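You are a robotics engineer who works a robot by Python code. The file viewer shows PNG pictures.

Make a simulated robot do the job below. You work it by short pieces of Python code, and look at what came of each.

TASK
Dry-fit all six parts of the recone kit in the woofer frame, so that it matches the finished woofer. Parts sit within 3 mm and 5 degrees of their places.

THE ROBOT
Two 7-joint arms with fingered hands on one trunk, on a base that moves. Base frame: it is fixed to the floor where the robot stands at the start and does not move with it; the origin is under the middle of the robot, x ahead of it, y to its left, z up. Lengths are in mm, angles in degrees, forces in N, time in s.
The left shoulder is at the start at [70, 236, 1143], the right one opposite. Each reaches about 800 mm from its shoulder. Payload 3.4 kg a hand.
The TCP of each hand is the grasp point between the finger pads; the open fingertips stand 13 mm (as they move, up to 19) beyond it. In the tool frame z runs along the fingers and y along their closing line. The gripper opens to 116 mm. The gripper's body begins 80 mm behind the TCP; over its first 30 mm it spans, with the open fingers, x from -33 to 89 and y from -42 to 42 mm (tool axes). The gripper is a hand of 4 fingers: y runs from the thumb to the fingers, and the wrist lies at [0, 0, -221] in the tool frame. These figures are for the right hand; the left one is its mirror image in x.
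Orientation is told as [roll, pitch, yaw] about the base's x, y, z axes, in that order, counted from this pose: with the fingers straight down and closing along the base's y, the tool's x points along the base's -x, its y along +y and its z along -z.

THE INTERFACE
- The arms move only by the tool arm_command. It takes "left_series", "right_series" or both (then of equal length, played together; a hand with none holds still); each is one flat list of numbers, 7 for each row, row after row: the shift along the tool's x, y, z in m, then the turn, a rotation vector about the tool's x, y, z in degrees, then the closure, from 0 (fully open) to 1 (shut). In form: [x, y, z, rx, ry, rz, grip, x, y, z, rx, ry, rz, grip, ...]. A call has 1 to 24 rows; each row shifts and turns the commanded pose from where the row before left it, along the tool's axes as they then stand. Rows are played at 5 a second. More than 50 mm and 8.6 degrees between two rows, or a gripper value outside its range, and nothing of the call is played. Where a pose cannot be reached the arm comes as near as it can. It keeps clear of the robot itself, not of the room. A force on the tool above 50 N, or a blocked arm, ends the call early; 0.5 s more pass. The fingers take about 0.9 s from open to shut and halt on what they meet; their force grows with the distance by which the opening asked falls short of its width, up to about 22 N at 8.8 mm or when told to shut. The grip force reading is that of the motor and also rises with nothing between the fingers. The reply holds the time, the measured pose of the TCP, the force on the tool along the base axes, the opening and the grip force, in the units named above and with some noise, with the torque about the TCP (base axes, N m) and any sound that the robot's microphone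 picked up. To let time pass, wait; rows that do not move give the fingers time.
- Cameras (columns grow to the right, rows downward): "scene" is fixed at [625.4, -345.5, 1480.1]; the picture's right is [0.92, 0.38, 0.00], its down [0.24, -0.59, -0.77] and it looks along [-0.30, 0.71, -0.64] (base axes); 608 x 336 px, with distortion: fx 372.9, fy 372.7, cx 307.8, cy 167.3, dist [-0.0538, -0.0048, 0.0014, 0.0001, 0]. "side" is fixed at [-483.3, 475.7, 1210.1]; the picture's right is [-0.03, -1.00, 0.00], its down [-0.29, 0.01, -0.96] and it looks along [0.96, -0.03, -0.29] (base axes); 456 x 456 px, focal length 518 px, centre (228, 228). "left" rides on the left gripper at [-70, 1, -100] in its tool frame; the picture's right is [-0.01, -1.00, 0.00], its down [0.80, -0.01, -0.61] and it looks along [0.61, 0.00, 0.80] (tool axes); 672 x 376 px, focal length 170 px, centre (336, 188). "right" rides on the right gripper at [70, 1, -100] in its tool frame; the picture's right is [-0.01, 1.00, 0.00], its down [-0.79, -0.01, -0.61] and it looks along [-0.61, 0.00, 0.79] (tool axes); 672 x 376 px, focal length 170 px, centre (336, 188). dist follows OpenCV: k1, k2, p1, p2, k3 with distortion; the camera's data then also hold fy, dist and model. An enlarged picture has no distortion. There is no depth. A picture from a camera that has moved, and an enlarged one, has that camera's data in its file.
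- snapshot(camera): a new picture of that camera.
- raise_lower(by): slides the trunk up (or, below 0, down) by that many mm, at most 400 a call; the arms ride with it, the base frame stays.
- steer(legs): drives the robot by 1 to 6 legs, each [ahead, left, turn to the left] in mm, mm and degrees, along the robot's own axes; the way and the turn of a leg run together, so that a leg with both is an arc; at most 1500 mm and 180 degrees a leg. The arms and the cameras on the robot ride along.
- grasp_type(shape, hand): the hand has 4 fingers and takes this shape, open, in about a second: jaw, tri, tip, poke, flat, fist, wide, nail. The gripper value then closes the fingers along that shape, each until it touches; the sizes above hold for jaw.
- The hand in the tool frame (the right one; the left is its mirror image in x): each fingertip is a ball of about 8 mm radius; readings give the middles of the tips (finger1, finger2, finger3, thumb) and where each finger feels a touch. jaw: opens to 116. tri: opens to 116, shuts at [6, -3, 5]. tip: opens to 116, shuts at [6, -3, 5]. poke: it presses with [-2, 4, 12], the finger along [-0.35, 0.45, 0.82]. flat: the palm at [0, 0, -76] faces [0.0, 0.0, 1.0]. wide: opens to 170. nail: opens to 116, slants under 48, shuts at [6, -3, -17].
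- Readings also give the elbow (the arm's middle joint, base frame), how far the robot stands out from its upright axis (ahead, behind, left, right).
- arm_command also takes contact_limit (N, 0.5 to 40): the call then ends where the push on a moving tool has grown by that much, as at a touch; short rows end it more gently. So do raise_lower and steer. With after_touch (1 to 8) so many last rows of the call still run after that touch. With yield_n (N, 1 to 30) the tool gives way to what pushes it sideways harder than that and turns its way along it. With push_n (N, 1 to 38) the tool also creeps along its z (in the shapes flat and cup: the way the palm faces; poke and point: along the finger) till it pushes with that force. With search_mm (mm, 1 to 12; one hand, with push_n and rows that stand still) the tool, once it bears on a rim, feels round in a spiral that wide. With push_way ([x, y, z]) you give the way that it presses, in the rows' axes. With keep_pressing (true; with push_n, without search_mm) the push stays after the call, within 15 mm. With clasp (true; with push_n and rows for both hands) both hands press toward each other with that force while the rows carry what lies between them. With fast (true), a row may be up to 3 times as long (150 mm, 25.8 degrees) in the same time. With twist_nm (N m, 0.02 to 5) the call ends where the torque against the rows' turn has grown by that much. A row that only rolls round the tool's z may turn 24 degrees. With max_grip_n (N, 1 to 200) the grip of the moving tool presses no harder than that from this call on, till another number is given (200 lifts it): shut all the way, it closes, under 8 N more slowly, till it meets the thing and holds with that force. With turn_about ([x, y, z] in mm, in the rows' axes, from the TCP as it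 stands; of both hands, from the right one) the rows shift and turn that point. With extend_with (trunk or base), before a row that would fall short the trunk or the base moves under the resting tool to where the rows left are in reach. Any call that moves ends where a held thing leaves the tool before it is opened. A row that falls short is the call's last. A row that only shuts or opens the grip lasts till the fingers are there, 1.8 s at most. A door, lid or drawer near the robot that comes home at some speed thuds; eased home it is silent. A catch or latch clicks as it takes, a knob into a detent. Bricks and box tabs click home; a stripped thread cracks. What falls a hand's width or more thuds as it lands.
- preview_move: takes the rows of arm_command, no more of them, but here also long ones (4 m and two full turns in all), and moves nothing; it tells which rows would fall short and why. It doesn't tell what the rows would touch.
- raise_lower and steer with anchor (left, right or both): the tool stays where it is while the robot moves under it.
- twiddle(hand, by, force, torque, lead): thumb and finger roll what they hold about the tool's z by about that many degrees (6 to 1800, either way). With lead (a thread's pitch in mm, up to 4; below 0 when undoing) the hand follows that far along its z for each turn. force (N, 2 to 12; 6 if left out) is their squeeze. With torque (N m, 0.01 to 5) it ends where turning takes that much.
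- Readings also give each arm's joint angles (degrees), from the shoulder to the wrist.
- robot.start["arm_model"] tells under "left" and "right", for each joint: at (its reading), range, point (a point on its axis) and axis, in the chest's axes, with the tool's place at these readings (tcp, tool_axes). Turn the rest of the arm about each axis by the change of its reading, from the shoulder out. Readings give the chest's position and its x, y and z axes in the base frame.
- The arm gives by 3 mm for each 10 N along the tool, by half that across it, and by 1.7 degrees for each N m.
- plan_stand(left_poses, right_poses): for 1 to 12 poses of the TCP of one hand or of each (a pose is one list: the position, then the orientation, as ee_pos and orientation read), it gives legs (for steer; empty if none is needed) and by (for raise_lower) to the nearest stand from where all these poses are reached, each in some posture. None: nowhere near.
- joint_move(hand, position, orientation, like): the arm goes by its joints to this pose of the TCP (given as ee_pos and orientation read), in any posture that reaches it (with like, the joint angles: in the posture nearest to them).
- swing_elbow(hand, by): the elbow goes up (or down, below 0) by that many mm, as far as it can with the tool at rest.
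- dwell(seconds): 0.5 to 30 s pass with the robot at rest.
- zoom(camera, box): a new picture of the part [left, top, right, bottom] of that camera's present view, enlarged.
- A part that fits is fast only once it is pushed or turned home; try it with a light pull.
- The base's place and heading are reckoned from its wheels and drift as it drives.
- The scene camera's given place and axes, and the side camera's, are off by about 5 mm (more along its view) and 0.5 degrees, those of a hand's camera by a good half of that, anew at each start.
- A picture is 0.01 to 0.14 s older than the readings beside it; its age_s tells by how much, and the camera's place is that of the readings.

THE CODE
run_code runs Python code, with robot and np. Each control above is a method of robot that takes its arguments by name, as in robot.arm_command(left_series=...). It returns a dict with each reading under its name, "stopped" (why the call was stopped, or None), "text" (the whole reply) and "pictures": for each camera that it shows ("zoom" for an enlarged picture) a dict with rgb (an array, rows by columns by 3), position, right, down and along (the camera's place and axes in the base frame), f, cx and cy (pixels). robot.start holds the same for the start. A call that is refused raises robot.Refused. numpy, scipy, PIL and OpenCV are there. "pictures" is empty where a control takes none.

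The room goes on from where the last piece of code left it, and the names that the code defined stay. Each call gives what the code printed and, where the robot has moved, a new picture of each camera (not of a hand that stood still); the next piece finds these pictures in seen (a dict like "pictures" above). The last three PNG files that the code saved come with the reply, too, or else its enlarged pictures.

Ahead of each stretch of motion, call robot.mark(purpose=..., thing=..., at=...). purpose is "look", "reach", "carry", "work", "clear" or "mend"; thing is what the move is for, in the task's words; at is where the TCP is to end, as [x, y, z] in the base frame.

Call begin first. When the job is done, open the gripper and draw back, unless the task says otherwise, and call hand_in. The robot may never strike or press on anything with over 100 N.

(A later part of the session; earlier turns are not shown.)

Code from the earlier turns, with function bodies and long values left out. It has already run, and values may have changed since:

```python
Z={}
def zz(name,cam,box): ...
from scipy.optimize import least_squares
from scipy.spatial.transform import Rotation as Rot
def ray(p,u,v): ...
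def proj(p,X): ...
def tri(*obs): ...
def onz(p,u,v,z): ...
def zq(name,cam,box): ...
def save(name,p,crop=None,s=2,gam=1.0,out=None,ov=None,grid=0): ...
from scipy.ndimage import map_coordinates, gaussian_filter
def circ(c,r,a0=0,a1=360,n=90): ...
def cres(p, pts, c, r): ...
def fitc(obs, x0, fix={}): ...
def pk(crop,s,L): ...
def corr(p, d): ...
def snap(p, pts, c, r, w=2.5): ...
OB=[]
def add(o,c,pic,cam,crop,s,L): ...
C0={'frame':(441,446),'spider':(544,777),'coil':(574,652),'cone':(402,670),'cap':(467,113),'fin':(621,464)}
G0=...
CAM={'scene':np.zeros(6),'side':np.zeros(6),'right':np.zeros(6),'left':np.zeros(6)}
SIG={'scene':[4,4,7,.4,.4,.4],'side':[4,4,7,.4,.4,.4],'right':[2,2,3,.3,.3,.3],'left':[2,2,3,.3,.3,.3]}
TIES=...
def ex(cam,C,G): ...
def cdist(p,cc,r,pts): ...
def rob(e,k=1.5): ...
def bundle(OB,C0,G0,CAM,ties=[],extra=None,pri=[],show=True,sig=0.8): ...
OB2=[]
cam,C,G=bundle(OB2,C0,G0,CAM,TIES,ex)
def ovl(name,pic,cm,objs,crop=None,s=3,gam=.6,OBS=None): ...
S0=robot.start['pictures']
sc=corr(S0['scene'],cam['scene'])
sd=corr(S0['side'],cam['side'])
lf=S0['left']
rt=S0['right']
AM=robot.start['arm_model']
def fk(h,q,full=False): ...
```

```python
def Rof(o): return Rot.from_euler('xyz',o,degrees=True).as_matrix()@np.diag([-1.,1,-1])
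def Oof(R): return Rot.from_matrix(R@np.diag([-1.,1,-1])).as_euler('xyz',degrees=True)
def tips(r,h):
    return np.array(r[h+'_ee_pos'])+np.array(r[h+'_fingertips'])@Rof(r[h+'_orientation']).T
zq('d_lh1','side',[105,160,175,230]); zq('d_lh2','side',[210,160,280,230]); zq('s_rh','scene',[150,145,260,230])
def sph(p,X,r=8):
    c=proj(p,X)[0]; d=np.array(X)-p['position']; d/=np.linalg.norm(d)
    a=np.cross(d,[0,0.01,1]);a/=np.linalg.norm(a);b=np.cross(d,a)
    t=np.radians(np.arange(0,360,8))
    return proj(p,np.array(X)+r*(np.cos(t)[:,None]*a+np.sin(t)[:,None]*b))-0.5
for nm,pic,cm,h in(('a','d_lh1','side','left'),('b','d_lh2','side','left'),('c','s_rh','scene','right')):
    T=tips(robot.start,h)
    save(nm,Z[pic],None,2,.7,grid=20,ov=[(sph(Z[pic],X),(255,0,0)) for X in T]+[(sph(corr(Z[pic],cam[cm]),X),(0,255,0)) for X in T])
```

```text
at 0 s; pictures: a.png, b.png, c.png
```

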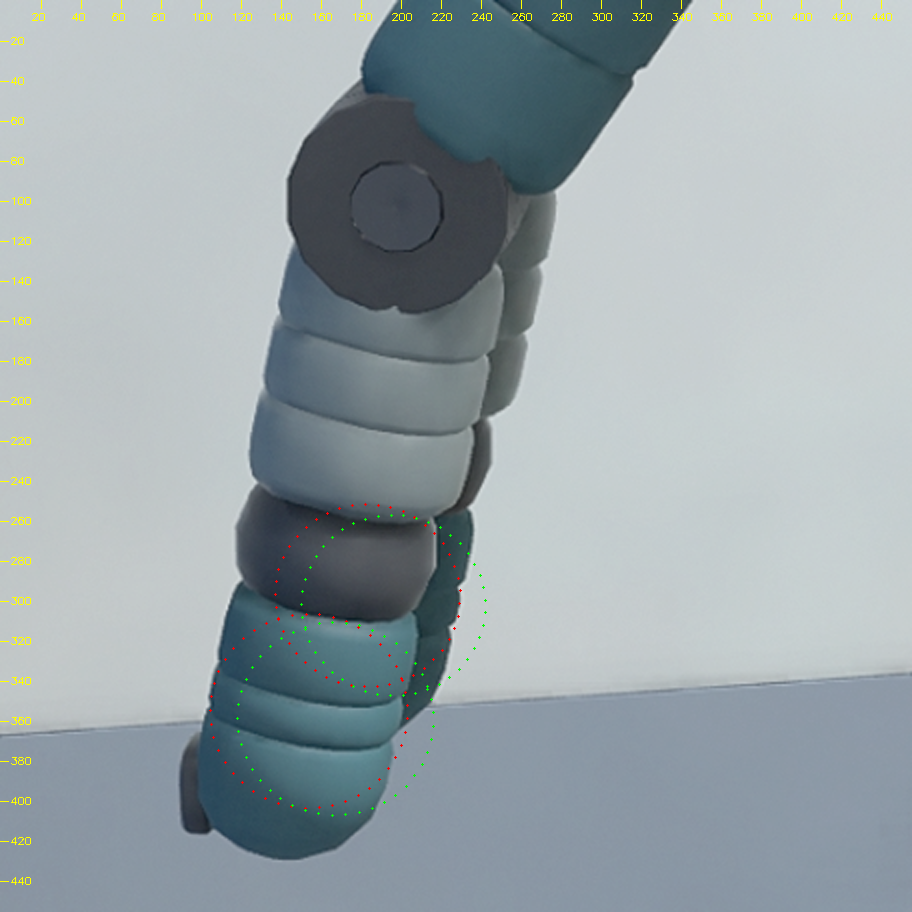

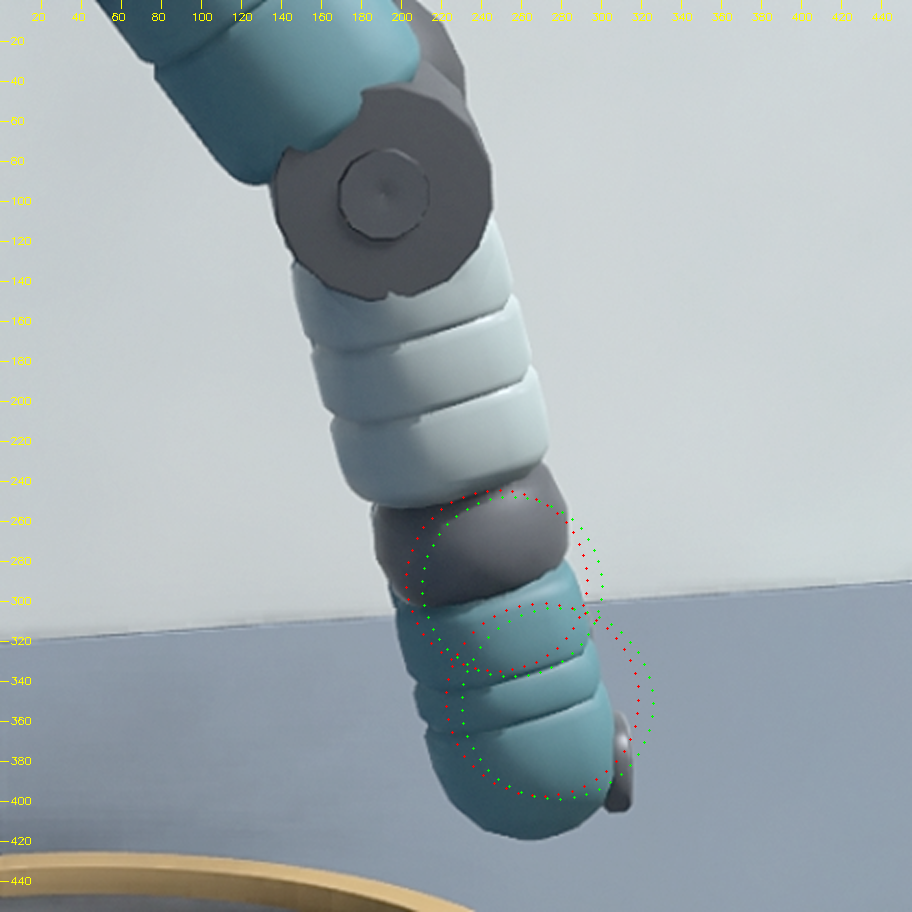

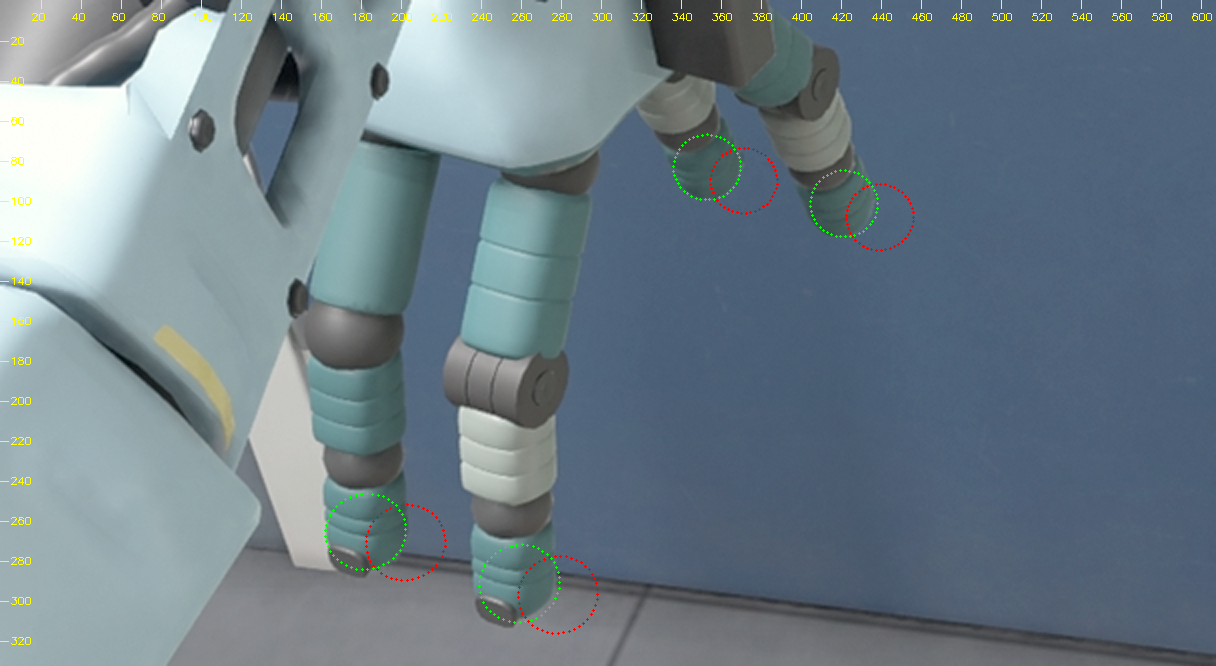

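```python
TL=tips(robot.start,'left'); TR=tips(robot.start,'right'); print(TL,TR)
near=sorted(TL,key=lambda X:X[0])[:2]; near=sorted(near,key=lambda X:-X[1])
def ex2(cam,C,G):
    R=list(ex(cam,C,G))
    R+=list((proj(corr(Z['d_lh1'],cam['side']),near[0])[0]-(146,381.5))/5)
    R+=list((proj(corr(Z['d_lh2'],cam['side']),near[1])[0]-(260,371.5))/5)
    p=corr(Z['s_rh'],cam['scene']); U=proj(p,TR); U=U[np.argsort(U[:,0])]
    R+=list(((U-np.array([(181,268),(256,292),(352,83),(420,101)]))/3).ravel())
    return np.array(R)
OB2=[ob for ob in OB2]
cam,C,G=bundle(OB2,C0,G0,CAM,TIES,ex2)
def ik(h,P,R,q0,w=None):
    lo,hi=np.array(AM[h]['range']).T
    def f(q):
        p,r=fk(h,q); return np.r_[p-P,Rot.from_matrix(R.T@r).as_rotvec()*300,(q-q0)*0.003]
    s=least_squares(f,np.clip(q0,lo+1,hi-1),bounds=(lo,hi)); return s.x,np.linalg.norm(s.fun[:6])
print(robot.plan_stand(left_poses=[[555,783,797,0,0,13],[585,656,815,0,0,13],[412,673,817,0,0,13],[450,447,820,0,0,13]],right_poses=[[472,115,790,0,0,13],[690,230,790,0,0,103],[450,447,860,0,0,13]])['text'])
```

```text
[[  95.9  564.2 1064.1]
 [  57.7  563.7 1063.9]
 [  57.7  431.3 1063.6]
 [  96.6  432.3 1064.1]] [[ 263.5   99.1 1026.5]
 [ 302.2   99.  1027.2]
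 [ 302.6  -33.2 1027. ]
 [ 263.8  -33.3 1027.3]]
scene [2.8, 1.25, 1.22, -0.19, 0.53, 0.16]
side [3.29, -1.58, 1.07, 0.21, -0.19, 0.15]
right [0.0, -0.0, 0.0, -0.0, -0.0, -0.0]
left [0.0, 0.0, -0.0, 0.0, 0.0, 0.0]
frame [455.3 444.3]
spider [560.7 781.1]
coil [590.  653.9]
cone [416.5 670.5]
cap [475.7 114.1]
fin [632.6 464.3]
('frame', 'rim') [859.1  87.7] [('s_frame', 1.2), ('d_frame', 2.0)]
('frame', 'rimlow') [849.9  87.7] [('s_frame', 0.1), ('d_frame', 0.3)]
('frame', 'gap') [809.7  14.4] [('s_frame', 0.8), ('d_frame', 0.6)]
('frame', 'pole') [809.1  11.3] [('s_frame', 0.8)]
('frame', 'plate') [809.7  35.7] [('s_frame', 0.9)]
('frame', 'splip') [822.1  50.1] [('s_frame', 1.0), ('d_frame', 1.0)]
('frame', 'magbot') [782.1  43.6] [('s_frame', 3.0), ('d_frame', 2.1)]
('spider', 'out') [799.7  45.6] [('s_back', 0.2), ('d_sp', 0.4)]
('spider', 'low') [796.8  45.6] [('s_back', 2.5), ('d_sp', 0.4)]
('spider', 'hole') [799.8  15.7] [('s_back', 0.7), ('d_sp', 1.5)]
('coil', 'top') [823.8  14.9] [('s_back', 1.6), ('d_coil', 0.8)]
('coil', 'collar') [802.   14.9] [('s_back', 0.1), ('d_coil', 0.2)]
('coil', 'bot') [786.8  13.4] [('d_coil', 1.6)]
('cone', 'out') [820.2  80.3] [('s_cone', 0.7), ('d_cone', 0.9)]
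('cone', 'in') [821.3  63.3] [('s_cone', 1.4), ('d_cone', 2.2)]
('cone', 'hole') [792.7  15.9] [('s_cone', 1.0), ('d_cone', 0.2)]
('cone', 'ring') [786.7  44.3] [('d_cone', 1.0)]
('cap', 'top') [788.5  27.1] [('s_cap', 0.4)]
('cap', 'bot') [782.3  27. ] [('s_cap', 0.4)]
('fin', 'gout') [863.2  83.4] [('s_fin', 0.7), ('d_frame', 2.4)]
('fin', 'gin') [863.2  74.9] [('s_fin', 0.7), ('d_frame', 2.8)]
('fin', 'ginlow') [856.6  74.8] [('s_fin', 1.3), ('d_frame', 2.1)]
('fin', 'in') [854.9  63.6] [('s_fin', 0.9), ('d_frame', 0.5)]
('fin', 'captop') [840.4  27.5] [('s_fin', 0.8)]
('fin', 'capbot') [832.8  27.1] [('s_fin', 1.0)]
('fin', 'rimlow') [850.   87.6] [('s_fin', 0.6)]
('fin', 'magbot') [782.1  42.3] [('s_fin', 0.2)]
legs: [[225.0, 375.0, 0.0]]
by: 100.0
at 0 s; pictures: scene, side
```

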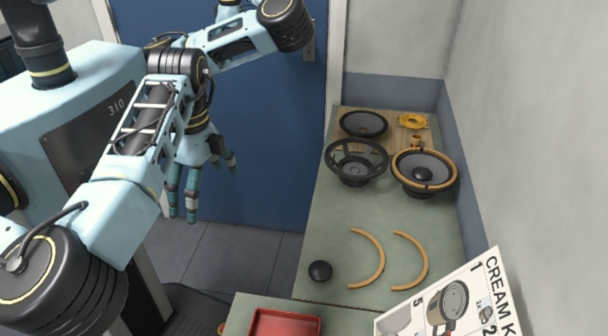

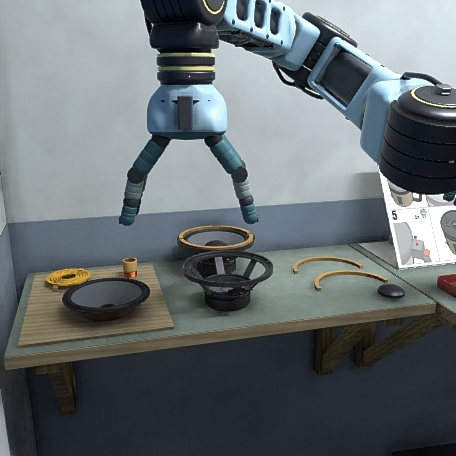

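```python
def P_(n,cm): return corr(Z[n],cam[cm])
def pol(X,c): d=X[:2]-c; return round(float(np.hypot(*d)),1),round(float(np.degrees(np.arctan2(d[1],d[0]))),1)
F=C['frame']; zr=G['frame','rim'][0]
sf=P_('s_frame','scene'); df=P_('d_frame','side')
for q in pk([100,10],3,[(606,82),(641,84),(547,691),(583,693)]): print('lug s',pol(onz(sf,*q,zr),F))
for q in pk([10,30],3,[(143,581),(146,594),(1150,485),(1167,494)]): print('lug d',pol(onz(df,*q,zr),F))
for q in pk([100,10],3,[(353,181),(437,160),(793,196),(873,231),(1041,447),(1027,515)]): print('strut top',pol(onz(sf,*q,zr-9),F))
for q in pk([100,10],3,[(560,149),(300,202),(150,360),(1000,350),(640,692),(800,200)]): print('flange inner',pol(onz(sf,*q,zr-9),F),pol(onz(sf,*q,zr-6.5),F))
for q in pk([100,10],3,[(560,100),(300,155),(102,370),(800,143)]): print('flange outer',pol(onz(sf,*q,zr-6.5),F))
for q in pk([100,10],3,[(560,390),(400,422),(297,520),(720,418)]): print('spider seat outer',[pol(onz(sf,*q,z),F) for z in (815,816,817)])
for q in pk([100,10],3,[(560,413),(420,445),(345,530),(700,440)]): print('spider seat inner',[pol(onz(sf,*q,z),F) for z in (815,816,817)])
zq('s_g','scene',[338,220,436,298])
save('a',Z['s_g'],[80,0,520,333],3,.8,grid=20)
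zq('s_gap','scene',[338,152,372,182]); save('b',Z['s_gap'],None,2,.6,grid=20)
zq('s_lug','scene',[412,172,436,196]); save('c',Z['s_lug'],None,2,.6,grid=20)
```

```text
lug s (82.3, 105.0)
lug s (82.7, 100.8)
lug s (81.1, -79.1)
lug s (80.7, -75.3)
lug d (81.0, 101.9)
lug d (81.6, 105.8)
lug d (80.5, -76.3)
lug d (81.8, -79.5)
strut top (73.4, 140.0)
strut top (73.7, 127.4)
strut top (73.2, 78.2)
strut top (73.5, 65.7)
strut top (72.9, 15.6)
strut top (72.2, 1.2)
flange inner (74.4, 110.4) (70.9, 110.8)
flange inner (73.4, 148.9) (70.9, 150.7)
flange inner (73.2, -169.4) (72.9, -166.9)
flange inner (71.9, 36.3) (70.4, 33.9)
flange inner (69.4, -67.6) (72.3, -68.0)
flange inner (72.8, 77.0) (69.7, 75.9)
flange outer (85.5, 110.0)
flange outer (81.5, 144.2)
flange outer (80.5, -164.1)
flange outer (84.7, 81.3)
spider seat outer [(51.6, 108.9), (50.3, 109.1), (49.0, 109.2)]
spider seat outer [(49.6, 143.3), (48.6, 144.2), (47.7, 145.2)]
spider seat outer [(47.9, -177.0), (47.7, -175.5), (47.4, -174.1)]
spider seat outer [(52.9, 77.8), (51.7, 77.2), (50.5, 76.7)]
spider seat inner [(45.1, 109.3), (43.8, 109.5), (42.5, 109.7)]
spider seat inner [(42.7, 144.3), (41.7, 145.5), (40.8, 146.6)]
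spider seat inner [(39.5, -177.1), (39.3, -175.3), (39.1, -173.6)]
spider seat inner [(45.5, 77.8), (44.3, 77.2), (43.2, 76.5)]
at 0 s; pictures: a.png, b.png, c.png
```

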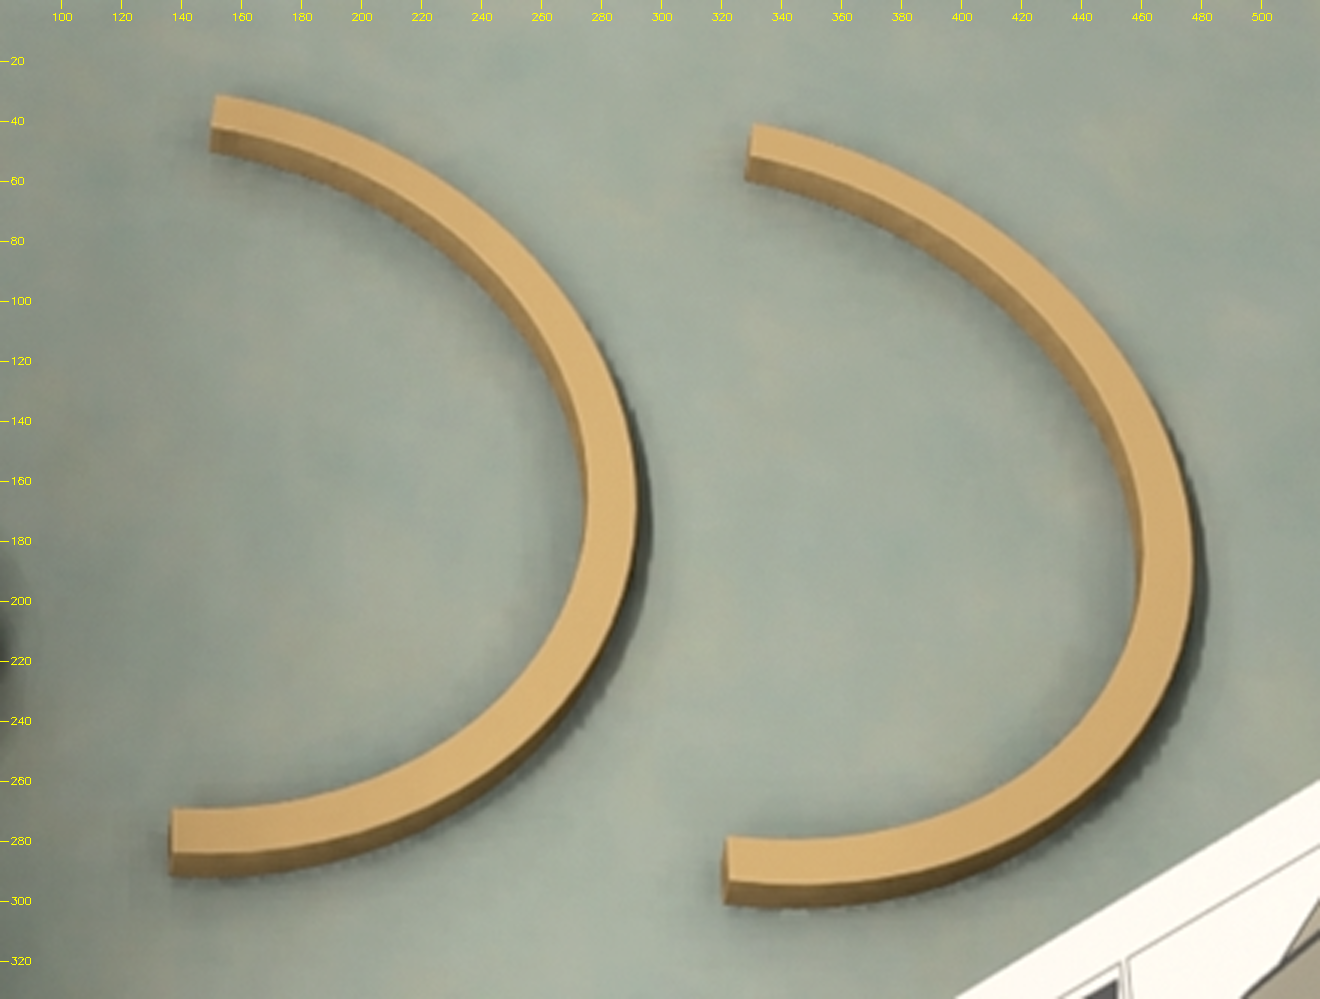

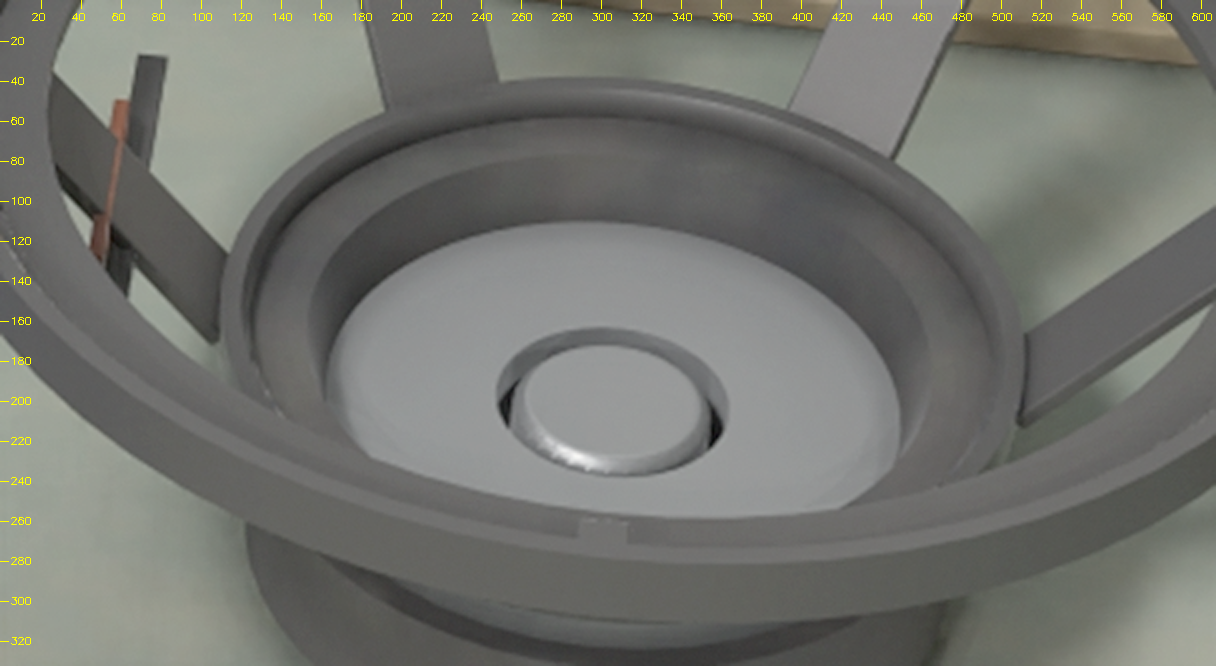

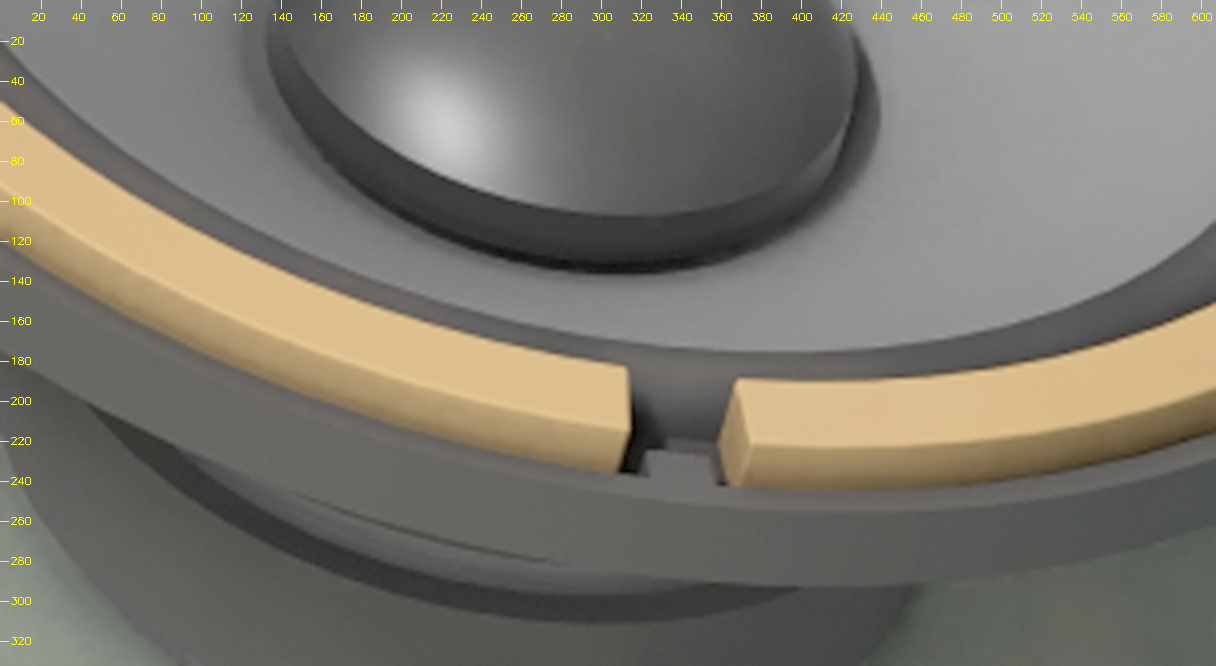

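```python
N=len(OB)
add('g1','out','s_g','scene',[80,0],3,[(230,97),(350,137),(480,218),(580,335),(636,500),(610,640),(500,770),(350,837),(200,853)])
add('g1','in','s_g','scene',[80,0],3,[(230,129),(350,173),(470,258),(550,365),(587,500),(560,635),(470,738),(340,794),(200,808)])
add('g1','outlow','s_g','scene',[80,0],3,[(200,878),(350,860),(500,792)])
add('g2','out','s_g','scene',[80,0],3,[(765,126),(880,173),(1000,255),(1120,385),(1192,560),(1165,705),(1060,822),(900,876),(760,884)])
add('g2','in','s_g','scene',[80,0],3,[(765,158),(880,210),(1000,302),(1090,415),(1143,560),(1115,695),(1020,786),(880,832),(760,838)])
add('g2','outlow','s_g','scene',[80,0],3,[(760,908),(900,900),(1030,857)])
sg=P_('s_g','scene'); dg=P_('d_gask','side')
GK={}
for g in('g1','g2'):
    o=[ob for ob in OB[N:] if ob[0]==g]
    x,_=fitc([(sg,o[0][4])],[520,180,790,83] if g=='g1' else [610,210,790,83],{2:790.2}); print(g,x,_)
    o=[(a,b,c,d,snap(sg,e,[x[0],x[1],782 if b=='outlow' else 790],75 if b=='in' else 83,1.5)) for a,b,c,d,e in o]
    print([fitc([(sg,q[4])],x,{2:790.2}) for q in o[:2]], fitc([(sg,o[2][4])],x,{0:x[0],1:x[1],3:x[3]}))
    OB2+=o; GK[g]=x
for g,L in(('g1',[(216,95),(211,127),(173,808),(172,852)]),('g2',[(754,123),(750,155),(726,837),(727,881)])):
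    print(g,[pol(onz(sg,*q,790.2),GK[g][:2]) for q in pk([80,0],3,L)])
def Rz(a): return Rot.from_euler('z',a,degrees=True).as_matrix()
def ikall(h,Pw,Rw,stand,seed,psis=range(-40,121,10)):
    # elbow swivel psi: 0 = elbow level and outward, 90 = up
    x,y,hd,zc=stand; B=Rz(hd); c=np.array([x,y,zc])+B@[7,3,0]
    P=B.T@(Pw-c); R=B.T@Rw; W=P-220.5*R[:,2]; S=np.array(AM[h]['point'][1]); d=np.linalg.norm(W-S)
    if d>578: return d,[]
    n=(W-S)/d; a=(275**2-304.8**2+d*d)/(2*d); rad=np.sqrt(275**2-a*a)
    e1=np.cross([0,0,1],n)*(1 if h=='left' else -1); e1/=np.linalg.norm(e1); e2=np.array([0,0,1.])-n*n[2]; e2/=np.linalg.norm(e2)
    out=[]; q=np.array(seed,float); lo,hi=np.array(AM[h]['range']).T
    for ps in psis:
        E=S+a*n+rad*(np.cos(np.radians(ps))*e1+np.sin(np.radians(ps))*e2)
        def f(q):
            p,r,pts=fk(h,q,True); return np.r_[p-P,Rot.from_matrix(R.T@r).as_rotvec()*300,(pts[3]-E)*.3]
        s=least_squares(f,q,method='lm'); q=s.x; qq=(q+180)%360-180
        out.append((ps,qq,min(np.min(qq-lo),np.min(hi-qq)),B@E+c,np.linalg.norm(s.fun)))
    return d,out
def wall(E): return float((np.array([220,831])-E[:2])@Rz(13)[:2,1])
def show(h,P,yaw,stand,seed,psis=range(-20,101,20)):
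    d,o=ikall(h,np.array(P,float),Rof([0,0,yaw]),stand,seed,psis); print(h,P,yaw,'d',round(d))
    for ps,q,m,E,e in o: print('  ',ps,q.round(0),'margin',round(m),'E',E.round(0),'wall',round(wall(E)),'' if e<3 else 'ERR')
st=(150,260,13,1143)
qL=robot.start['left_joint angles']; qR=robot.start['right_joint angles']
show('left',[560,781,803],13,st,qL); show('left',[455,444,825],13,st,qL); show('left',[416,670,820],13,st,qL)
show('right',[690,230,795],103,st,qR); show('right',[377,426,868],103,st,qR); show('right',[476,114,795],13,st,qR)
```

```text
g1 [519.6 172.2 790.2  82.6] 0.68
[(array([518.5, 172.9, 790.2,  83.3]), 0.18), (array([518.7, 172.8, 790.2,  75. ]), 0.29)] (array([519.6, 172.2, 783.1,  82.6]), 1.04)
g2 [612.5 202.7 790.2  81.8] 1.39
[(array([611.4, 203.6, 790.2,  82.7]), 1.76), (array([611.2, 203.4, 790.2,  74.4]), 1.69)] (array([612.5, 202.7, 783.2,  81.8]), 0.95)
g1 [(84.2, 101.2), (76.0, 101.3), (73.9, -72.4), (82.3, -72.5)]
g2 [(85.1, 97.8), (76.8, 97.9), (73.4, -77.1), (81.7, -77.1)]
left [560, 781, 803] 13 d 491
   -20 [  46.   55.  -45.   76. -114.   90.  -79.] margin 25 E [ 258.  746. 1037.] wall 91 
   0 [ 67.  61. -79.  76. -98.  79. -75.] margin 36 E [ 263.  761. 1088.] wall 78 
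   20 [  93.   59. -116.   76.  -82.   67.  -75.] margin 31 E [ 279.  761. 1139.] wall 82 
   40 [ 109.   51. -146.   76.  -64.   56.  -79.] margin 1 E [ 303.  745. 1184.] wall 102 
   60 [ 117.   39. -166.   76.  -42.   47.  -88.] margin -19 E [ 333.  716. 1217.] wall 137 
   80 [ 118.   26.  177.   76.  -15.   41. -103.] margin -30 E [ 366.  678. 1234.] wall 182 
   100 [ 116.   13.  163.   76.   15.   41. -121.] margin -16 E [ 396.  634. 1234.] wall 231 
left [455, 444, 825] 13 d 309
   -20 [  58.   31.  102. -105.   63.   92.  -20.] margin -107 E [ 311.  712. 1024.] wall 137 
   0 [  78.   32.   81. -105.   76.   78.  -15.] margin -107 E [ 340.  720. 1103.] wall 135 
   20 [  96.   26.   61. -105.   89.   63.  -13.] margin -107 E [ 362.  700. 1183.] wall 160 
   40 [ 110.   16.   45. -105.  104.   48.  -15.] margin -107 E [ 376.  654. 1252.] wall 208 
   60 [ 121.    3.   32. -105.  124.   35.  -24.] margin -107 E [ 379.  586. 1304.] wall 274 
   80 [ 128.  -12.   21. -105.  157.   25.  -47.] margin -107 E [ 370.  507. 1331.] wall 350 
   100 [ 133.  -28.   12. -105. -157.   25.  -82.] margin -107 E [ 351.  424. 1331.] wall 426 
left [416, 670, 820] 13 d 312
   -20 [  -9.   65.   -1.  126. -117.   96.  -57.] margin 18 E [ 123.  751. 1023.] wall 56 
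   0 [   4.   83.  -22.  126. -106.   80.  -51.] margin 18 E [ 138.  778. 1101.] wall 33 
   20 [-36. 102.  11. 126. -97.  64. -47.] margin 18 E [ 169.  781. 1180.] wall 37 
   40 [-31. 121.  -1. 126. -87.  47. -46.] margin 18 E [ 212.  759. 1249.] wall 68 
   60 [-33. 139.  -7. 126. -72.  30. -51.] margin 8 E [ 262.  715. 1300.] wall 123 
   80 [-37. 158. -13. 126. -38.  15. -77.] margin -11 E [ 314.  653. 1327.] wall 194 
   100 [ -42.  176.  -19.  126.   38.   15. -144.] margin -29 E [ 360.  583. 1327.] wall 273 
right [690, 230, 795] 103 d 470
   -20 [  60.   32.  -70.   83.   65.  -90. -133.] margin 25 E [ 516.  -20. 1028.] wall 896 
   0 [  76.   34.  -93.   83.   80.  -78. -129.] margin 37 E [ 535.  -23. 1084.] wall 903 
   20 [  92.   30. -116.   83.   95.  -65. -129.] margin 31 E [ 545.   -7. 1140.] wall 890 
   40 [ 105.   22. -136.   83.  113.  -53. -132.] margin 11 E [ 546.   25. 1189.] wall 859 
   60 [ 113.   11. -153.   83.  135.  -43. -141.] margin -6 E [ 537.   70. 1225.] wall 812 
   80 [ 118.   -3. -168.   83.  163.  -36. -159.] margin -21 E [ 520.  123. 1245.] wall 757 
   100 [ 119.  -16.  178.   83. -163.  -36.  180.] margin -31 E [ 496.  177. 1245.] wall 699 
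right [377, 426, 868] 103 d 395
   -20 [  69.   -5.  -87.  106.   71. -100.  -72.] margin 15 E [ 510.  155. 1047.] wall 724 
   0 [ 85.  -5. -97. 106.  84. -85. -68.] margin 18 E [ 525.  161. 1119.] wall 721 
   20 [ 102.   -9. -106.  106.   97.  -70.  -69.] margin 14 E [ 515.  174. 1190.] wall 706 
   40 [ 118.  -14. -114.  106.  112.  -55.  -73.] margin 9 E [ 482.  192. 1253.] wall 681 
   60 [ 133.  -22. -120.  106.  133.  -42.  -84.] margin 1 E [ 429.  213. 1300.] wall 649 
   80 [ 149.  -31. -124.  106.  162.  -34. -104.] margin -8 E [ 364.  234. 1325.] wall 614 
   100 [ 166.  -41. -126.  106. -162.  -34. -132.] margin -18 E [ 293.  254. 1325.] wall 579 
right [476, 114, 795] 13 d 246
   -20 [ 14.  66. -44. 142.  54. -92. -27.] margin 2 E [ 380. -175. 1021.] wall 1016 
   0 [ 68.  73. -99. 141.  62. -77. -17.] margin 3 E [ 428. -176. 1097.] wall 1028 
   20 [ 111.   62. -144.  141.   67.  -61.   -9.] margin 3 E [ 467. -146. 1174.] wall 1008 
   40 [ 126.   44. -161.  141.   71.  -44.   -1.] margin -14 E [ 492.  -91. 1241.] wall 959 
   60 [ 133.   25. -169.  141.   72.  -27.    9.] margin -22 E [ 499.  -16. 1290.] wall 888 
   80 [ 136.    6. -174.  141.   58.  -10.   33.] margin -27 E [ 487.   70. 1317.] wall 802 
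   100 [ 137.  -13. -178.  141.  -58.  -10.  157.] margin -31 E [ 459.  156. 1317.] wall 711
at 0 s; pictures: none, as the robot has not moved
```

```python
LP=[(560,781,803),(590,654,815),(416,670,812),(455,444,825),(455,444,900),(560,781,900)]
RP=[(596,190,795),(689,218,795),(476,114,795),(378,426,868),(532,462,868),(455,444,850),(476,114,900),(378,426,920)]
def geo(h,P,stand,ps):
    x,y,hd,zc=stand; B=Rz(hd); c=np.array([x,y,zc])+B@[7,3,0]
    S=B@np.array(AM[h]['point'][1])+c; W=np.array(P)+[0,0,220.5]; d=np.linalg.norm(W-S)
    if d>578: return d,None
    n=(W-S)/d; a=(275**2-304.8**2+d*d)/(2*d); rad=np.sqrt(275**2-a*a)
    e1=np.cross([0,0,1],n)*(1 if h=='left' else -1); e1/=np.linalg.norm(e1); e2=np.array([0,0,1.])-n*n[2]; e2/=np.linalg.norm(e2)
    E=S+a*n+rad*(np.cos(np.radians(ps))*e1+np.sin(np.radians(ps))*e2)
    u=B.T@(E-S); return d,(wall(E),np.degrees(np.arcsin(u[1]/275))*(1 if h=='left' else -1))
res=[]
for x in range(80,241,20):
  for y in range(120,321,20):
    for hd in range(0,46,5):
      for zc in (1143,):
        s=(x,y,hd,zc); L=[geo('left',P,s,10) for P in LP]; R=[geo('right',P,s,0) for P in RP]
        if any(a[1] is None for a in L+R): continue
        ds=[a[0] for a in L+R]; w=min(a[1][0] for a in L); j2=min(a[1][1] for a in L+R)
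        sc_=min((560-max(ds))/20,(min(ds)-255)/20,(w-90)/30,(j2+20)/5)
        res.append((round(sc_,2),s,round(max(ds)),round(min(ds)),round(w),round(j2)))
res.sort(reverse=True)
for r in res[:15]: print(r)
```

```text
code15:8: RuntimeWarning: invalid value encountered in sqrt
  n=(W-S)/d; a=(275**2-304.8**2+d*d)/(2*d); rad=np.sqrt(275**2-a*a)
(-0.74, (100, 220, 15, 1143), 560, 264, 68, -19)
(-0.78, (120, 220, 15, 1143), 544, 246, 67, -18)
(np.float64(-0.82), (80, 220, 15, 1143), 576, 283, 70, -21)
(np.float64(-0.83), (120, 200, 15, 1143), 556, 255, 85, -24)
(np.float64(-0.87), (140, 200, 15, 1143), 541, 238, 86, -23)
(np.float64(-0.89), (100, 220, 20, 1143), 578, 243, 70, -10)
(np.float64(-1.07), (120, 200, 20, 1143), 573, 234, 86, -15)
(np.float64(-1.16), (160, 220, 10, 1143), 530, 232, 74, -25)
(np.float64(-1.22), (100, 200, 15, 1143), 572, 273, 86, -26)
(np.float64(-1.23), (140, 220, 10, 1143), 540, 249, 70, -26)
(-1.24, (100, 240, 20, 1143), 567, 237, 53, -5)
(-1.24, (80, 240, 15, 1143), 566, 276, 53, -15)
(-1.28, (140, 240, 10, 1143), 523, 241, 52, -21)
(-1.28, (80, 240, 10, 1143), 557, 297, 52, -25)
(-1.32, (120, 240, 10, 1143), 534, 260, 50, -22)
at 0 s; pictures: none, as the robot has not moved
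```

```python
st=(128,166,5,1143)
seed=[60,50,-70,80,-95,80,100]
ps=[-40,-20,0,20]
show('left',[590,654,815],180,st,seed,ps); show('left',[590,654,940],180,st,seed,ps); show('left',[560,781,808],193,st,seed,ps)
show('left',[455,444,830],103,st,[10,60,-30,120,-100,80,80],ps); show('left',[455,444,900],103,st,[10,60,-30,120,-100,80,80],ps)
st2=(128,166,5,1293)
show('left',[416,670,812],160,st2,[10,60,-30,120,-100,80,80],ps)
show('left',[455,444,860],160,st2,[10,60,-30,120,-100,80,80],ps)
show('left',[378,426,900],-77,st2,[10,60,-30,120,-100,80,-80],ps)
show('left',[689,218,795],103,st,seed,ps); show('left',[596,190,795],103,st2,seed,ps); show('left',[476,114,795],103,st,seed,ps)
show('right',[300,-400,1020],0,(-4,-1,0,1143),[10,60,-30,120,100,-80,0],ps)
```

```text
left [590, 654, 815] 180 d 488
   -40 [  32.   47.  -17.   77. -130.  101.   87.] margin 14 E [291. 614. 996.] wall 227 
   -20 [  42.   58.  -40.   77. -114.   91.   93.] margin 24 E [ 285.  642. 1041.] wall 198 
   0 [ 66.  65. -76.  77. -98.  80.  96.] margin 35 E [ 291.  657. 1093.] wall 186 
   20 [  96.   64. -119.   77.  -81.   68.   96.] margin 28 E [ 306.  655. 1145.] wall 191 
left [590, 654, 940] 180 d 476
   -40 [  47.   53.  -21.   81. -122.  115.   91.] margin 0 E [ 309.  633. 1045.] wall 213 
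   -20 [  62.   64.  -48.   81. -105.  104.   96.] margin 11 E [ 292.  656. 1095.] wall 187 
   0 [ 94.  69. -92.  81. -89.  92.  97.] margin 23 E [ 285.  664. 1151.] wall 178 
   20 [ 125.   63. -135.   81.  -73.   80.   95.] margin 12 E [ 289.  654. 1208.] wall 188 
left [560, 781, 808] 193 d 543
   -40 [  39.   52.  -14.   53. -132.   94.   77.] margin 21 E [ 295.  630. 1025.] wall 213 
   -20 [  46.   60.  -38.   53. -113.   87.   82.] margin 28 E [ 287.  647. 1055.] wall 194 
   0 [ 63.  65. -71.  53. -95.  79.  84.] margin 36 E [ 288.  657. 1089.] wall 185 
   20 [  85.   65. -109.   53.  -77.   71.   83.] margin 38 E [ 298.  658. 1123.] wall 187 
left [455, 444, 830] 103 d 291
   -40 [   7.   47.  -18.  132. -129.  112.   52.] margin 3 E [215. 606. 955.] wall 218 
   -20 [  22.   64.  -37.  132. -116.   97.   61.] margin 12 E [ 234.  652. 1026.] wall 177 
   0 [  69.   73.  -87.  131. -106.   81.   67.] margin 13 E [ 259.  671. 1106.] wall 165 
   20 [ 118.   65. -140.  131.  -97.   64.   71.] margin 7 E [ 288.  659. 1187.] wall 183 
left [455, 444, 900] 103 d 277
   -40 [  18.   48.  -16.  135. -116.  122.   58.] margin -7 E [249. 613. 972.] wall 219 
   -20 [  33.   65.  -34.  135. -104.  105.   65.] margin 9 E [ 250.  658. 1048.] wall 175 
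   0 [ 84.  75. -89. 135. -94.  88.  67.] margin 9 E [ 255.  674. 1135.] wall 161 
   20 [ 137.   66. -145.  135.  -84.   70.   67.] margin 2 E [ 265.  660. 1221.] wall 177 
left [416, 670, 812] 160 d 437
   -40 [ -17.   35.   16.   94. -142.   86.   54.] margin 22 E [ 131.  571. 1077.] wall 233 
   -20 [ -21.   50.    6.   94. -129.   76.   64.] margin 35 E [ 129.  618. 1123.] wall 187 
   0 [ -20.   66.   -7.   94. -117.   65.   72.] margin 46 E [ 147.  655. 1175.] wall 155 
   20 [   1.   80.  -41.   94. -106.   52.   78.] margin 50 E [ 181.  676. 1227.] wall 142 
left [455, 444, 860] 160 d 348
   -40 [  -2.   43.  -25.  118. -143.   94.  102.] margin 21 E [ 186.  588. 1085.] wall 229 
   -20 [  15.   57.  -47.  118. -131.   83.  113.] margin 26 E [ 224.  633. 1140.] wall 193 
   0 [  49.   65.  -86.  118. -122.   69.  123.] margin 26 E [ 270.  653. 1202.] wall 184 
   20 [  86.   59. -128.  118. -115.   55.  132.] margin 19 E [ 319.  645. 1265.] wall 203 
left [378, 426, 900] -77 d 262
   -40 [ -19.   48.  -17.  138. -144.   98. -128.] margin 6 E [ 130.  602. 1105.] wall 203 
   -20 [  -3.   65.  -35.  138. -135.   86. -115.] margin 6 E [ 177.  651. 1163.] wall 166 
   0 [  49.   75.  -90.  138. -128.   73. -103.] margin 6 E [ 233.  671. 1229.] wall 158 
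   20 [ 101.   65. -144.  138. -123.   58.  -92.] margin 3 E [ 292.  661. 1295.] wall 182 
left [689, 218, 795] 103 d 557
   -40 [  63.   -5.  -59.   44. -132.   91.   49.] margin 18 E [ 432.  381. 1033.] wall 487 
   -20 [  70.   -3.  -77.   44. -113.   85.   53.] margin 20 E [ 442.  392. 1056.] wall 478 
   0 [ 78.  -2. -95.  44. -95.  78.  55.] margin 21 E [ 449.  394. 1083.] wall 477 
   20 [  85.   -4. -113.   44.  -76.   71.   54.] margin 19 E [ 454.  387. 1110.] wall 485 
left [596, 190, 795] 103 d 545
   -40 [  45.   -2.  -71.   52. -137.   77.   60.] margin 21 E [ 384.  388. 1108.] wall 468 
   -20 [  54.   -1.  -88.   52. -121.   70.   65.] margin 22 E [ 405.  396. 1134.] wall 465 
   0 [  63.   -2. -106.   52. -104.   63.   69.] margin 21 E [ 423.  393. 1163.] wall 472 
   20 [  71.   -6. -123.   52.  -86.   54.   70.] margin 17 E [ 435.  380. 1192.] wall 488 
left [476, 114, 795] 103 d 436
   -40 [  49.    1.  -76.   94. -131.  103.   91.] margin 12 E [393. 404. 968.] wall 455 
   -20 [  64.    3.  -89.   94. -116.   91.   99.] margin 24 E [ 429.  415. 1023.] wall 452 
   0 [  79.    1. -103.   94. -102.   78.  103.] margin 24 E [ 450.  410. 1085.] wall 462 
   20 [  93.   -4. -115.   94.  -88.   64.  105.] margin 19 E [ 456.  388. 1148.] wall 485 
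right [300, -400, 1020] 0 d 299
   -40 [   0.   63.   35.  130.   88. -134.  -60.] margin -19 E [  95. -486. 1032.] wall 1255 
   -20 [ -41.   75.   67.  130.   98. -117.  -61.] margin -2 E [  50. -507. 1102.] wall 1265 
   0 [-112.   72.  129.  130.  107. -100.  -65.] margin -46 E [  19. -503. 1182.] wall 1254 
   20 [-141.   58.  149.  130.  117.  -84.  -71.] margin -75 E [   5. -474. 1262.] wall 1224
at 0 s; pictures: none, as the robot has not moved
```

```python
from scipy.spatial.transform import Slerp
last=robot.start
def pose(h='left',r=None):
    r=r or last; return np.array(r[h+'_ee_pos'],float),Rof(r[h+'_orientation'])
def mkrows(P0,R0,Ps,Rs,gs):
    out=[];P,R=P0,R0
    for p,r,g in zip(Ps,Rs,gs):
        out+=list(R.T@(p-P)/1000)+list(np.degrees(Rot.from_matrix(R.T@r).as_rotvec()))+[float(g)]; P,R=p,r
    return [float(x) for x in out]
def curve(pts,n,ease=True,rad=30):
    # polyline with rounded corners, n samples
    pts=[np.array(p,float) for p in pts]; D=[pts[0]]
    for i in range(1,len(pts)-1):
        a,b,c=pts[i-1],pts[i],pts[i+1]
        r=min(rad,np.linalg.norm(a-b)*.5,np.linalg.norm(c-b)*.5)
        s=b+(a-b)/np.linalg.norm(a-b)*r; e=b+(c-b)/np.linalg.norm(c-b)*r
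        for t in np.linspace(0,1,12): D.append((1-t)**2*s+2*t*(1-t)*b+t*t*e)
    D.append(pts[-1]); D=np.array(D); L=np.r_[0,np.cumsum(np.linalg.norm(np.diff(D,axis=0),axis=1))]+np.arange(len(D))*1e-9
    w=np.ones(n)
    if ease and n>=4: w[0]=w[-1]=.5
    t=np.cumsum(w)/w.sum()
    return np.stack([np.interp(t*L[-1],L,D[:,k]) for k in range(3)],1),t,L[-1]
def plan(h,pts,yaw=None,dyaw=None,g=None,g0=None,step=40,n=None,rs=(0,1),gs=(0,1),rad=30,tilt=(0,0),ease=True,start=None):
    P0,R0=start or pose(h); o0=Oof(R0)
    if dyaw is None: dyaw=0 if yaw is None else (yaw-o0[2]+180)%360-180
    _,_,L=curve([P0]+list(pts),2,rad=rad)
    if n is None: n=int(max(np.ceil(L/step)+(1 if ease and L>3*step else 0),np.ceil(abs(dyaw)/(8.2*(rs[1]-rs[0])))+(1 if abs(dyaw)>25 else 0),1))
    Ps,t,L=curve([P0]+list(pts),n,ease,rad)
    f=np.clip((t-rs[0])/(rs[1]-rs[0]),0,1)
    Rs=[Rof([o0[0]+(tilt[0]-o0[0])*a,o0[1]+(tilt[1]-o0[1])*a,o0[2]+dyaw*a]) for a in f]
    g0=GR[h] if g0 is None else g0; g=g0 if g is None else g
    G_=g0+(g-g0)*np.clip((t-gs[0])/(gs[1]-gs[0]),0,1)
    return mkrows(P0,R0,Ps,Rs,G_)
GR={'left':0.,'right':0.}
LOG=[]
def rep(r,h='left'):
    global last
    last=r; LOG.append(r)
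    print('t',r['time'],'stopped',r['stopped'],'| pos',r[h+'_ee_pos'],r[h+'_orientation'],'F',r[h+'_wrist_force'],'T',r[h+'_wrist_torque'],'w',r[h+'_width'],'gf',r[h+'_grasp_force'])
    print('   tips',r[h+'_fingertips'],'q',r[h+'_joint angles'],'elbow',r[h+'_elbow'],'wall',round(wall(np.array(r[h+'_elbow']))),'chest',r['chest position'])
    ex_=[l for l in r['text'].split('\n') if not l.startswith(('time','left_ee','left_ori','left_wrist','left_width','left_grasp','left_shape','left_fingertips','left_joint','left_elbow','right_','trunk travel','robot x','stands out','chest'))]
    if ex_: print('   ',ex_)
    return r
def go(rows,h='left',**k):
    r=robot.arm_command(**{h+'_series':rows},**k); GR[h]=rows[-1]; return rep(r,h)
# ready pose of the left hand, before the drive
tgt=np.array([-4,-1,0])+Rz(-5)@(np.array([585,654,940])-[128,166,0]); print(tgt)
rl=plan('left',[tgt],dyaw=175); print(len(rl)//7,robot.preview_move(left_series=rl)['text'])
rl=plan('left',[tgt],dyaw=-185); print(len(rl)//7,robot.preview_move(left_series=rl)['text'])
rr=plan('right',[[370,-120,990],[380,-330,900]],yaw=0,rad=100); print(len(rr)//7,robot.preview_move(right_series=rr)['text'])
q0=np.array(qL); q1=np.array([62,64,-48,81,-105,104,96.])
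for t in np.linspace(0,1,11):
    p,r,pts=fk('left',q0+(q1-q0)*t,True); c=np.array([3,2,1143]); print(round(t,1),p+c,r[:,2].round(1),'E',pts[3]+c,'W',pts[5]+c,round(wall(p+c)))
```

```text
[493.8 445.3 940. ]
23 left hand would fall short: row 6, 7, 8, 9, 10, 11, 12, 13, 14, 15, 16, 17, 18, 19, 20, 21, 22, 23 (row 6: joint 6, 7 at its end (1 is at the shoulder); short by 14.0 mm and 6.0 degrees; another posture of the arm reaches the last pose; with extend_with the robot looks for a place from which the rows are in reach)
left fingertips at the last pose, as now bent (base frame): [[468.0, 380.0, 935.0], [506.0, 376.0, 935.0], [517.0, 508.0, 936.0], [480.0, 511.0, 936.0]]
24 every row is in reach
left fingertips at the last pose, as now bent (base frame): [[468.0, 380.0, 935.0], [506.0, 377.0, 935.0], [517.0, 509.0, 936.0], [479.0, 512.0, 936.0]]
12 every row is in reach
right fingertips at the last pose, as now bent (base frame): [[361.0, -264.0, 894.0], [399.0, -264.0, 895.0], [399.0, -396.0, 894.0], [361.0, -396.0, 894.0]]
0.0 [  74.9  496.8 1069.7] [ 0.  0. -1.] E [ 314.9  315.9 1241.8] W [  74.3  496.4 1291.1] 293
0.1 [  12.6  463.2 1131.1] [-0.3 -0.1 -1. ] E [ 313.8  336.7 1224.1] W [  76.3  487.1 1341.8] 312
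0.2 [ -19.4  410.3 1209.4] [-0.5 -0.3 -0.8] E [ 310.3  356.  1206.3] W [  94.8  469.4 1389.6] 356
0.3 [  -7.8  343.2 1290.6] [-0.6 -0.5 -0.6] E [ 304.5  374.1 1188.8] W [ 131.   446.4 1428.8] 424
0.4 [  52.5  272.9 1355. ] [-0.6 -0.7 -0.4] E [ 296.6  390.9 1171.7] W [ 183.7  421.8 1453.1] 506
0.5 [ 155.   213.9 1382.9] [-0.4 -0.8 -0.3] E [ 286.4  406.8 1155.2] W [ 248.7  400.1 1457.6] 587
0.6 [ 280.5  181.7 1360.8] [-0.2 -0.9 -0.4] E [ 274.1  421.7 1139.7] W [ 319.5  385.2 1438.9] 646
0.7 [ 401.7  188.5 1287.2] [ 0.1 -0.9 -0.5] E [ 259.5  435.8 1125.6] W [ 388.1  380.6 1396.4] 667
0.8 [ 489.9  239.2 1175. ] [ 0.2 -0.7 -0.7] E [ 242.6  449.1 1113.2] W [ 445.8  388.7 1332.2] 637
0.9 [ 524.4  329.6 1049.4] [ 0.2 -0.4 -0.9] E [ 223.6  461.6 1103.1] W [ 484.7  410.4 1251.7] 557
1.0 [499.2 446.4 941.2] [ 0.  0. -1.] E [ 202.5  473.2 1095.8] W [ 498.5  445.1 1162.6] 438
at 0 s; pictures: scene, side
```

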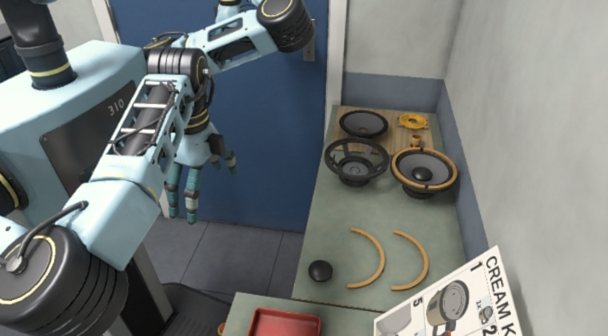

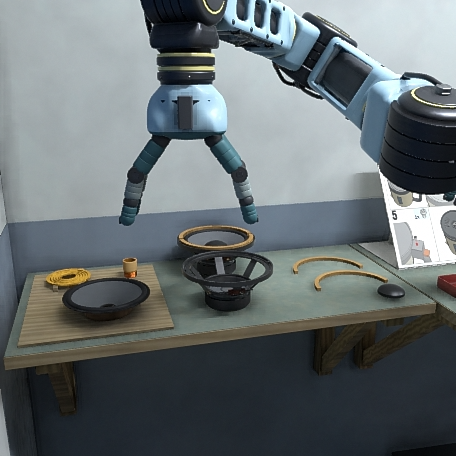

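```python
c0=np.array([3,2,1143.])
def jpath(q0,q1,pr=False):
    P=[];
    for t in np.linspace(0,1,21):
        p,r,pts=fk('left',q0+(q1-q0)*t,True); P.append(p+c0)
        if pr and round(t*20)%2==0: print(round(t,1),p+c0,r[:,2].round(1),'E',pts[3]+c0,'W',pts[5]+c0,round(wall(p+c0)))
    P=np.array(P); a,b=P[0],P[-1]; u=(b-a)/np.linalg.norm(b-a); s=np.clip((P-a)@u,0,np.linalg.norm(b-a))
    return round(np.linalg.norm(P-a-s[:,None]*u,axis=1).max()),round(P[:,2].min()),round(min(wall(p) for p in P))
for T in([494,445,940],[450,420,940],[494,445,1000]):
  d,o=ikall('left',np.array(T,float),Rof([0,0,175]),(-4,-1,0,1143),[60,50,-70,80,-95,80,100],[-40,-20,0,20])
  for ps_,q,m,E,e in o:
    qf=q.copy(); qf[4]+=180; qf[5]*=-1; qf[6]-=180
    print(T,ps_,q.round(0),round(m),jpath(q0,q),'flip',jpath(q0,qf))
jpath(q0,np.array([62,64,-48,81,75,-104,-84.]),True)
```

```text
[494, 445, 940] -40 [  46.   53.  -19.   82. -122.  116.   91.] -1 (417, 940, 293) flip (612, 940, 174)
[494, 445, 940] -20 [  60.   65.  -46.   82. -105.  104.   96.] 11 (448, 940, 293) flip (652, 940, 182)
[494, 445, 940] 0 [ 94.  70. -92.  82. -89.  92.  98.] 23 (496, 940, 293) flip (711, 940, 196)
[494, 445, 940] 20 [ 126.   64. -136.   82.  -73.   79.   96.] 11 (538, 940, 289) flip (758, 940, 204)
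[450, 420, 940] -40 [  32.   55.   -9.   98. -119.  120.   98.] -5 (379, 940, 293) flip (581, 940, 182)
[450, 420, 940] -20 [  44.   70.  -31.   98. -103.  106.  104.] 9 (406, 940, 293) flip (614, 940, 189)
[450, 420, 940] 0 [ 96.  78. -94.  98. -88.  92. 105.] 23 (465, 940, 293) flip (692, 940, 206)
[450, 420, 940] 20 [ 143.   69. -152.   98.  -74.   78.  103.] -5 (509, 940, 291) flip (745, 940, 217)
[494, 445, 1000] -40 [  57.   55.  -25.   80. -118.  121.   92.] -6 (405, 1000, 293) flip (618, 1000, 172)
[494, 445, 1000] -20 [  75.   65.  -55.   80. -100.  110.   97.] 5 (438, 1000, 293) flip (663, 1000, 181)
[494, 445, 1000] 0 [ 108.   68. -101.   80.  -84.   97.   97.] 18 (486, 1000, 293) flip (721, 1000, 194)
[494, 445, 1000] 20 [ 135.   61. -140.   80.  -69.   86.   94.] 7 (526, 1000, 289) flip (763, 1000, 201)
0.0 [  74.9  496.8 1069.7] [ 0.  0. -1.] E [ 314.9  315.9 1241.8] W [  74.3  496.4 1291.1] 293
0.1 [ -23.   558.5 1157.2] [-0.4  0.3 -0.8] E [ 313.8  336.7 1224.1] W [  76.3  487.1 1341.8] 211
0.2 [ -81.4  574.5 1306.4] [-0.8  0.5 -0.4] E [ 310.3  356.  1206.3] W [  94.8  469.5 1389.6] 182
0.3 [ -64.3  538.  1478.3] [-0.9  0.4  0.2] E [ 304.5  374.1 1188.8] W [ 131.1  446.4 1428.8] 222
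0.4 [  41.9  462.4 1618.2] [-0.6  0.2  0.7] E [ 296.6  390.9 1171.7] W [ 183.7  421.9 1453.1] 319
0.5 [ 217.6  375.5 1675.4] [-0.1 -0.1  1. ] E [ 286.4  406.8 1155.2] W [ 248.7  400.1 1457.6] 443
0.6 [ 414.4  308.9 1623.8] [ 0.4 -0.3  0.8] E [ 274.1  421.7 1139.7] W [ 319.5  385.3 1438.9] 552
0.7 [ 572.3  285.5 1473.9] [ 0.8 -0.4  0.4] E [ 259.5  435.8 1125.6] W [ 388.1  380.7 1396.4] 611
0.8 [ 643.6  310.9 1270.4] [ 0.9 -0.4 -0.3] E [ 242.6  449.1 1113.2] W [ 445.8  388.8 1332.3] 602
0.9 [ 612.   372.5 1074.7] [ 0.6 -0.2 -0.8] E [ 223.6  461.6 1103.1] W [ 484.7  410.5 1251.8] 535
1.0 [499.  446.5 941.3] [ 0.  0. -1.] E [ 202.5  473.2 1095.8] W [ 498.5  445.1 1162.7] 437
at 0 s; pictures: none, as the robot has not moved
```

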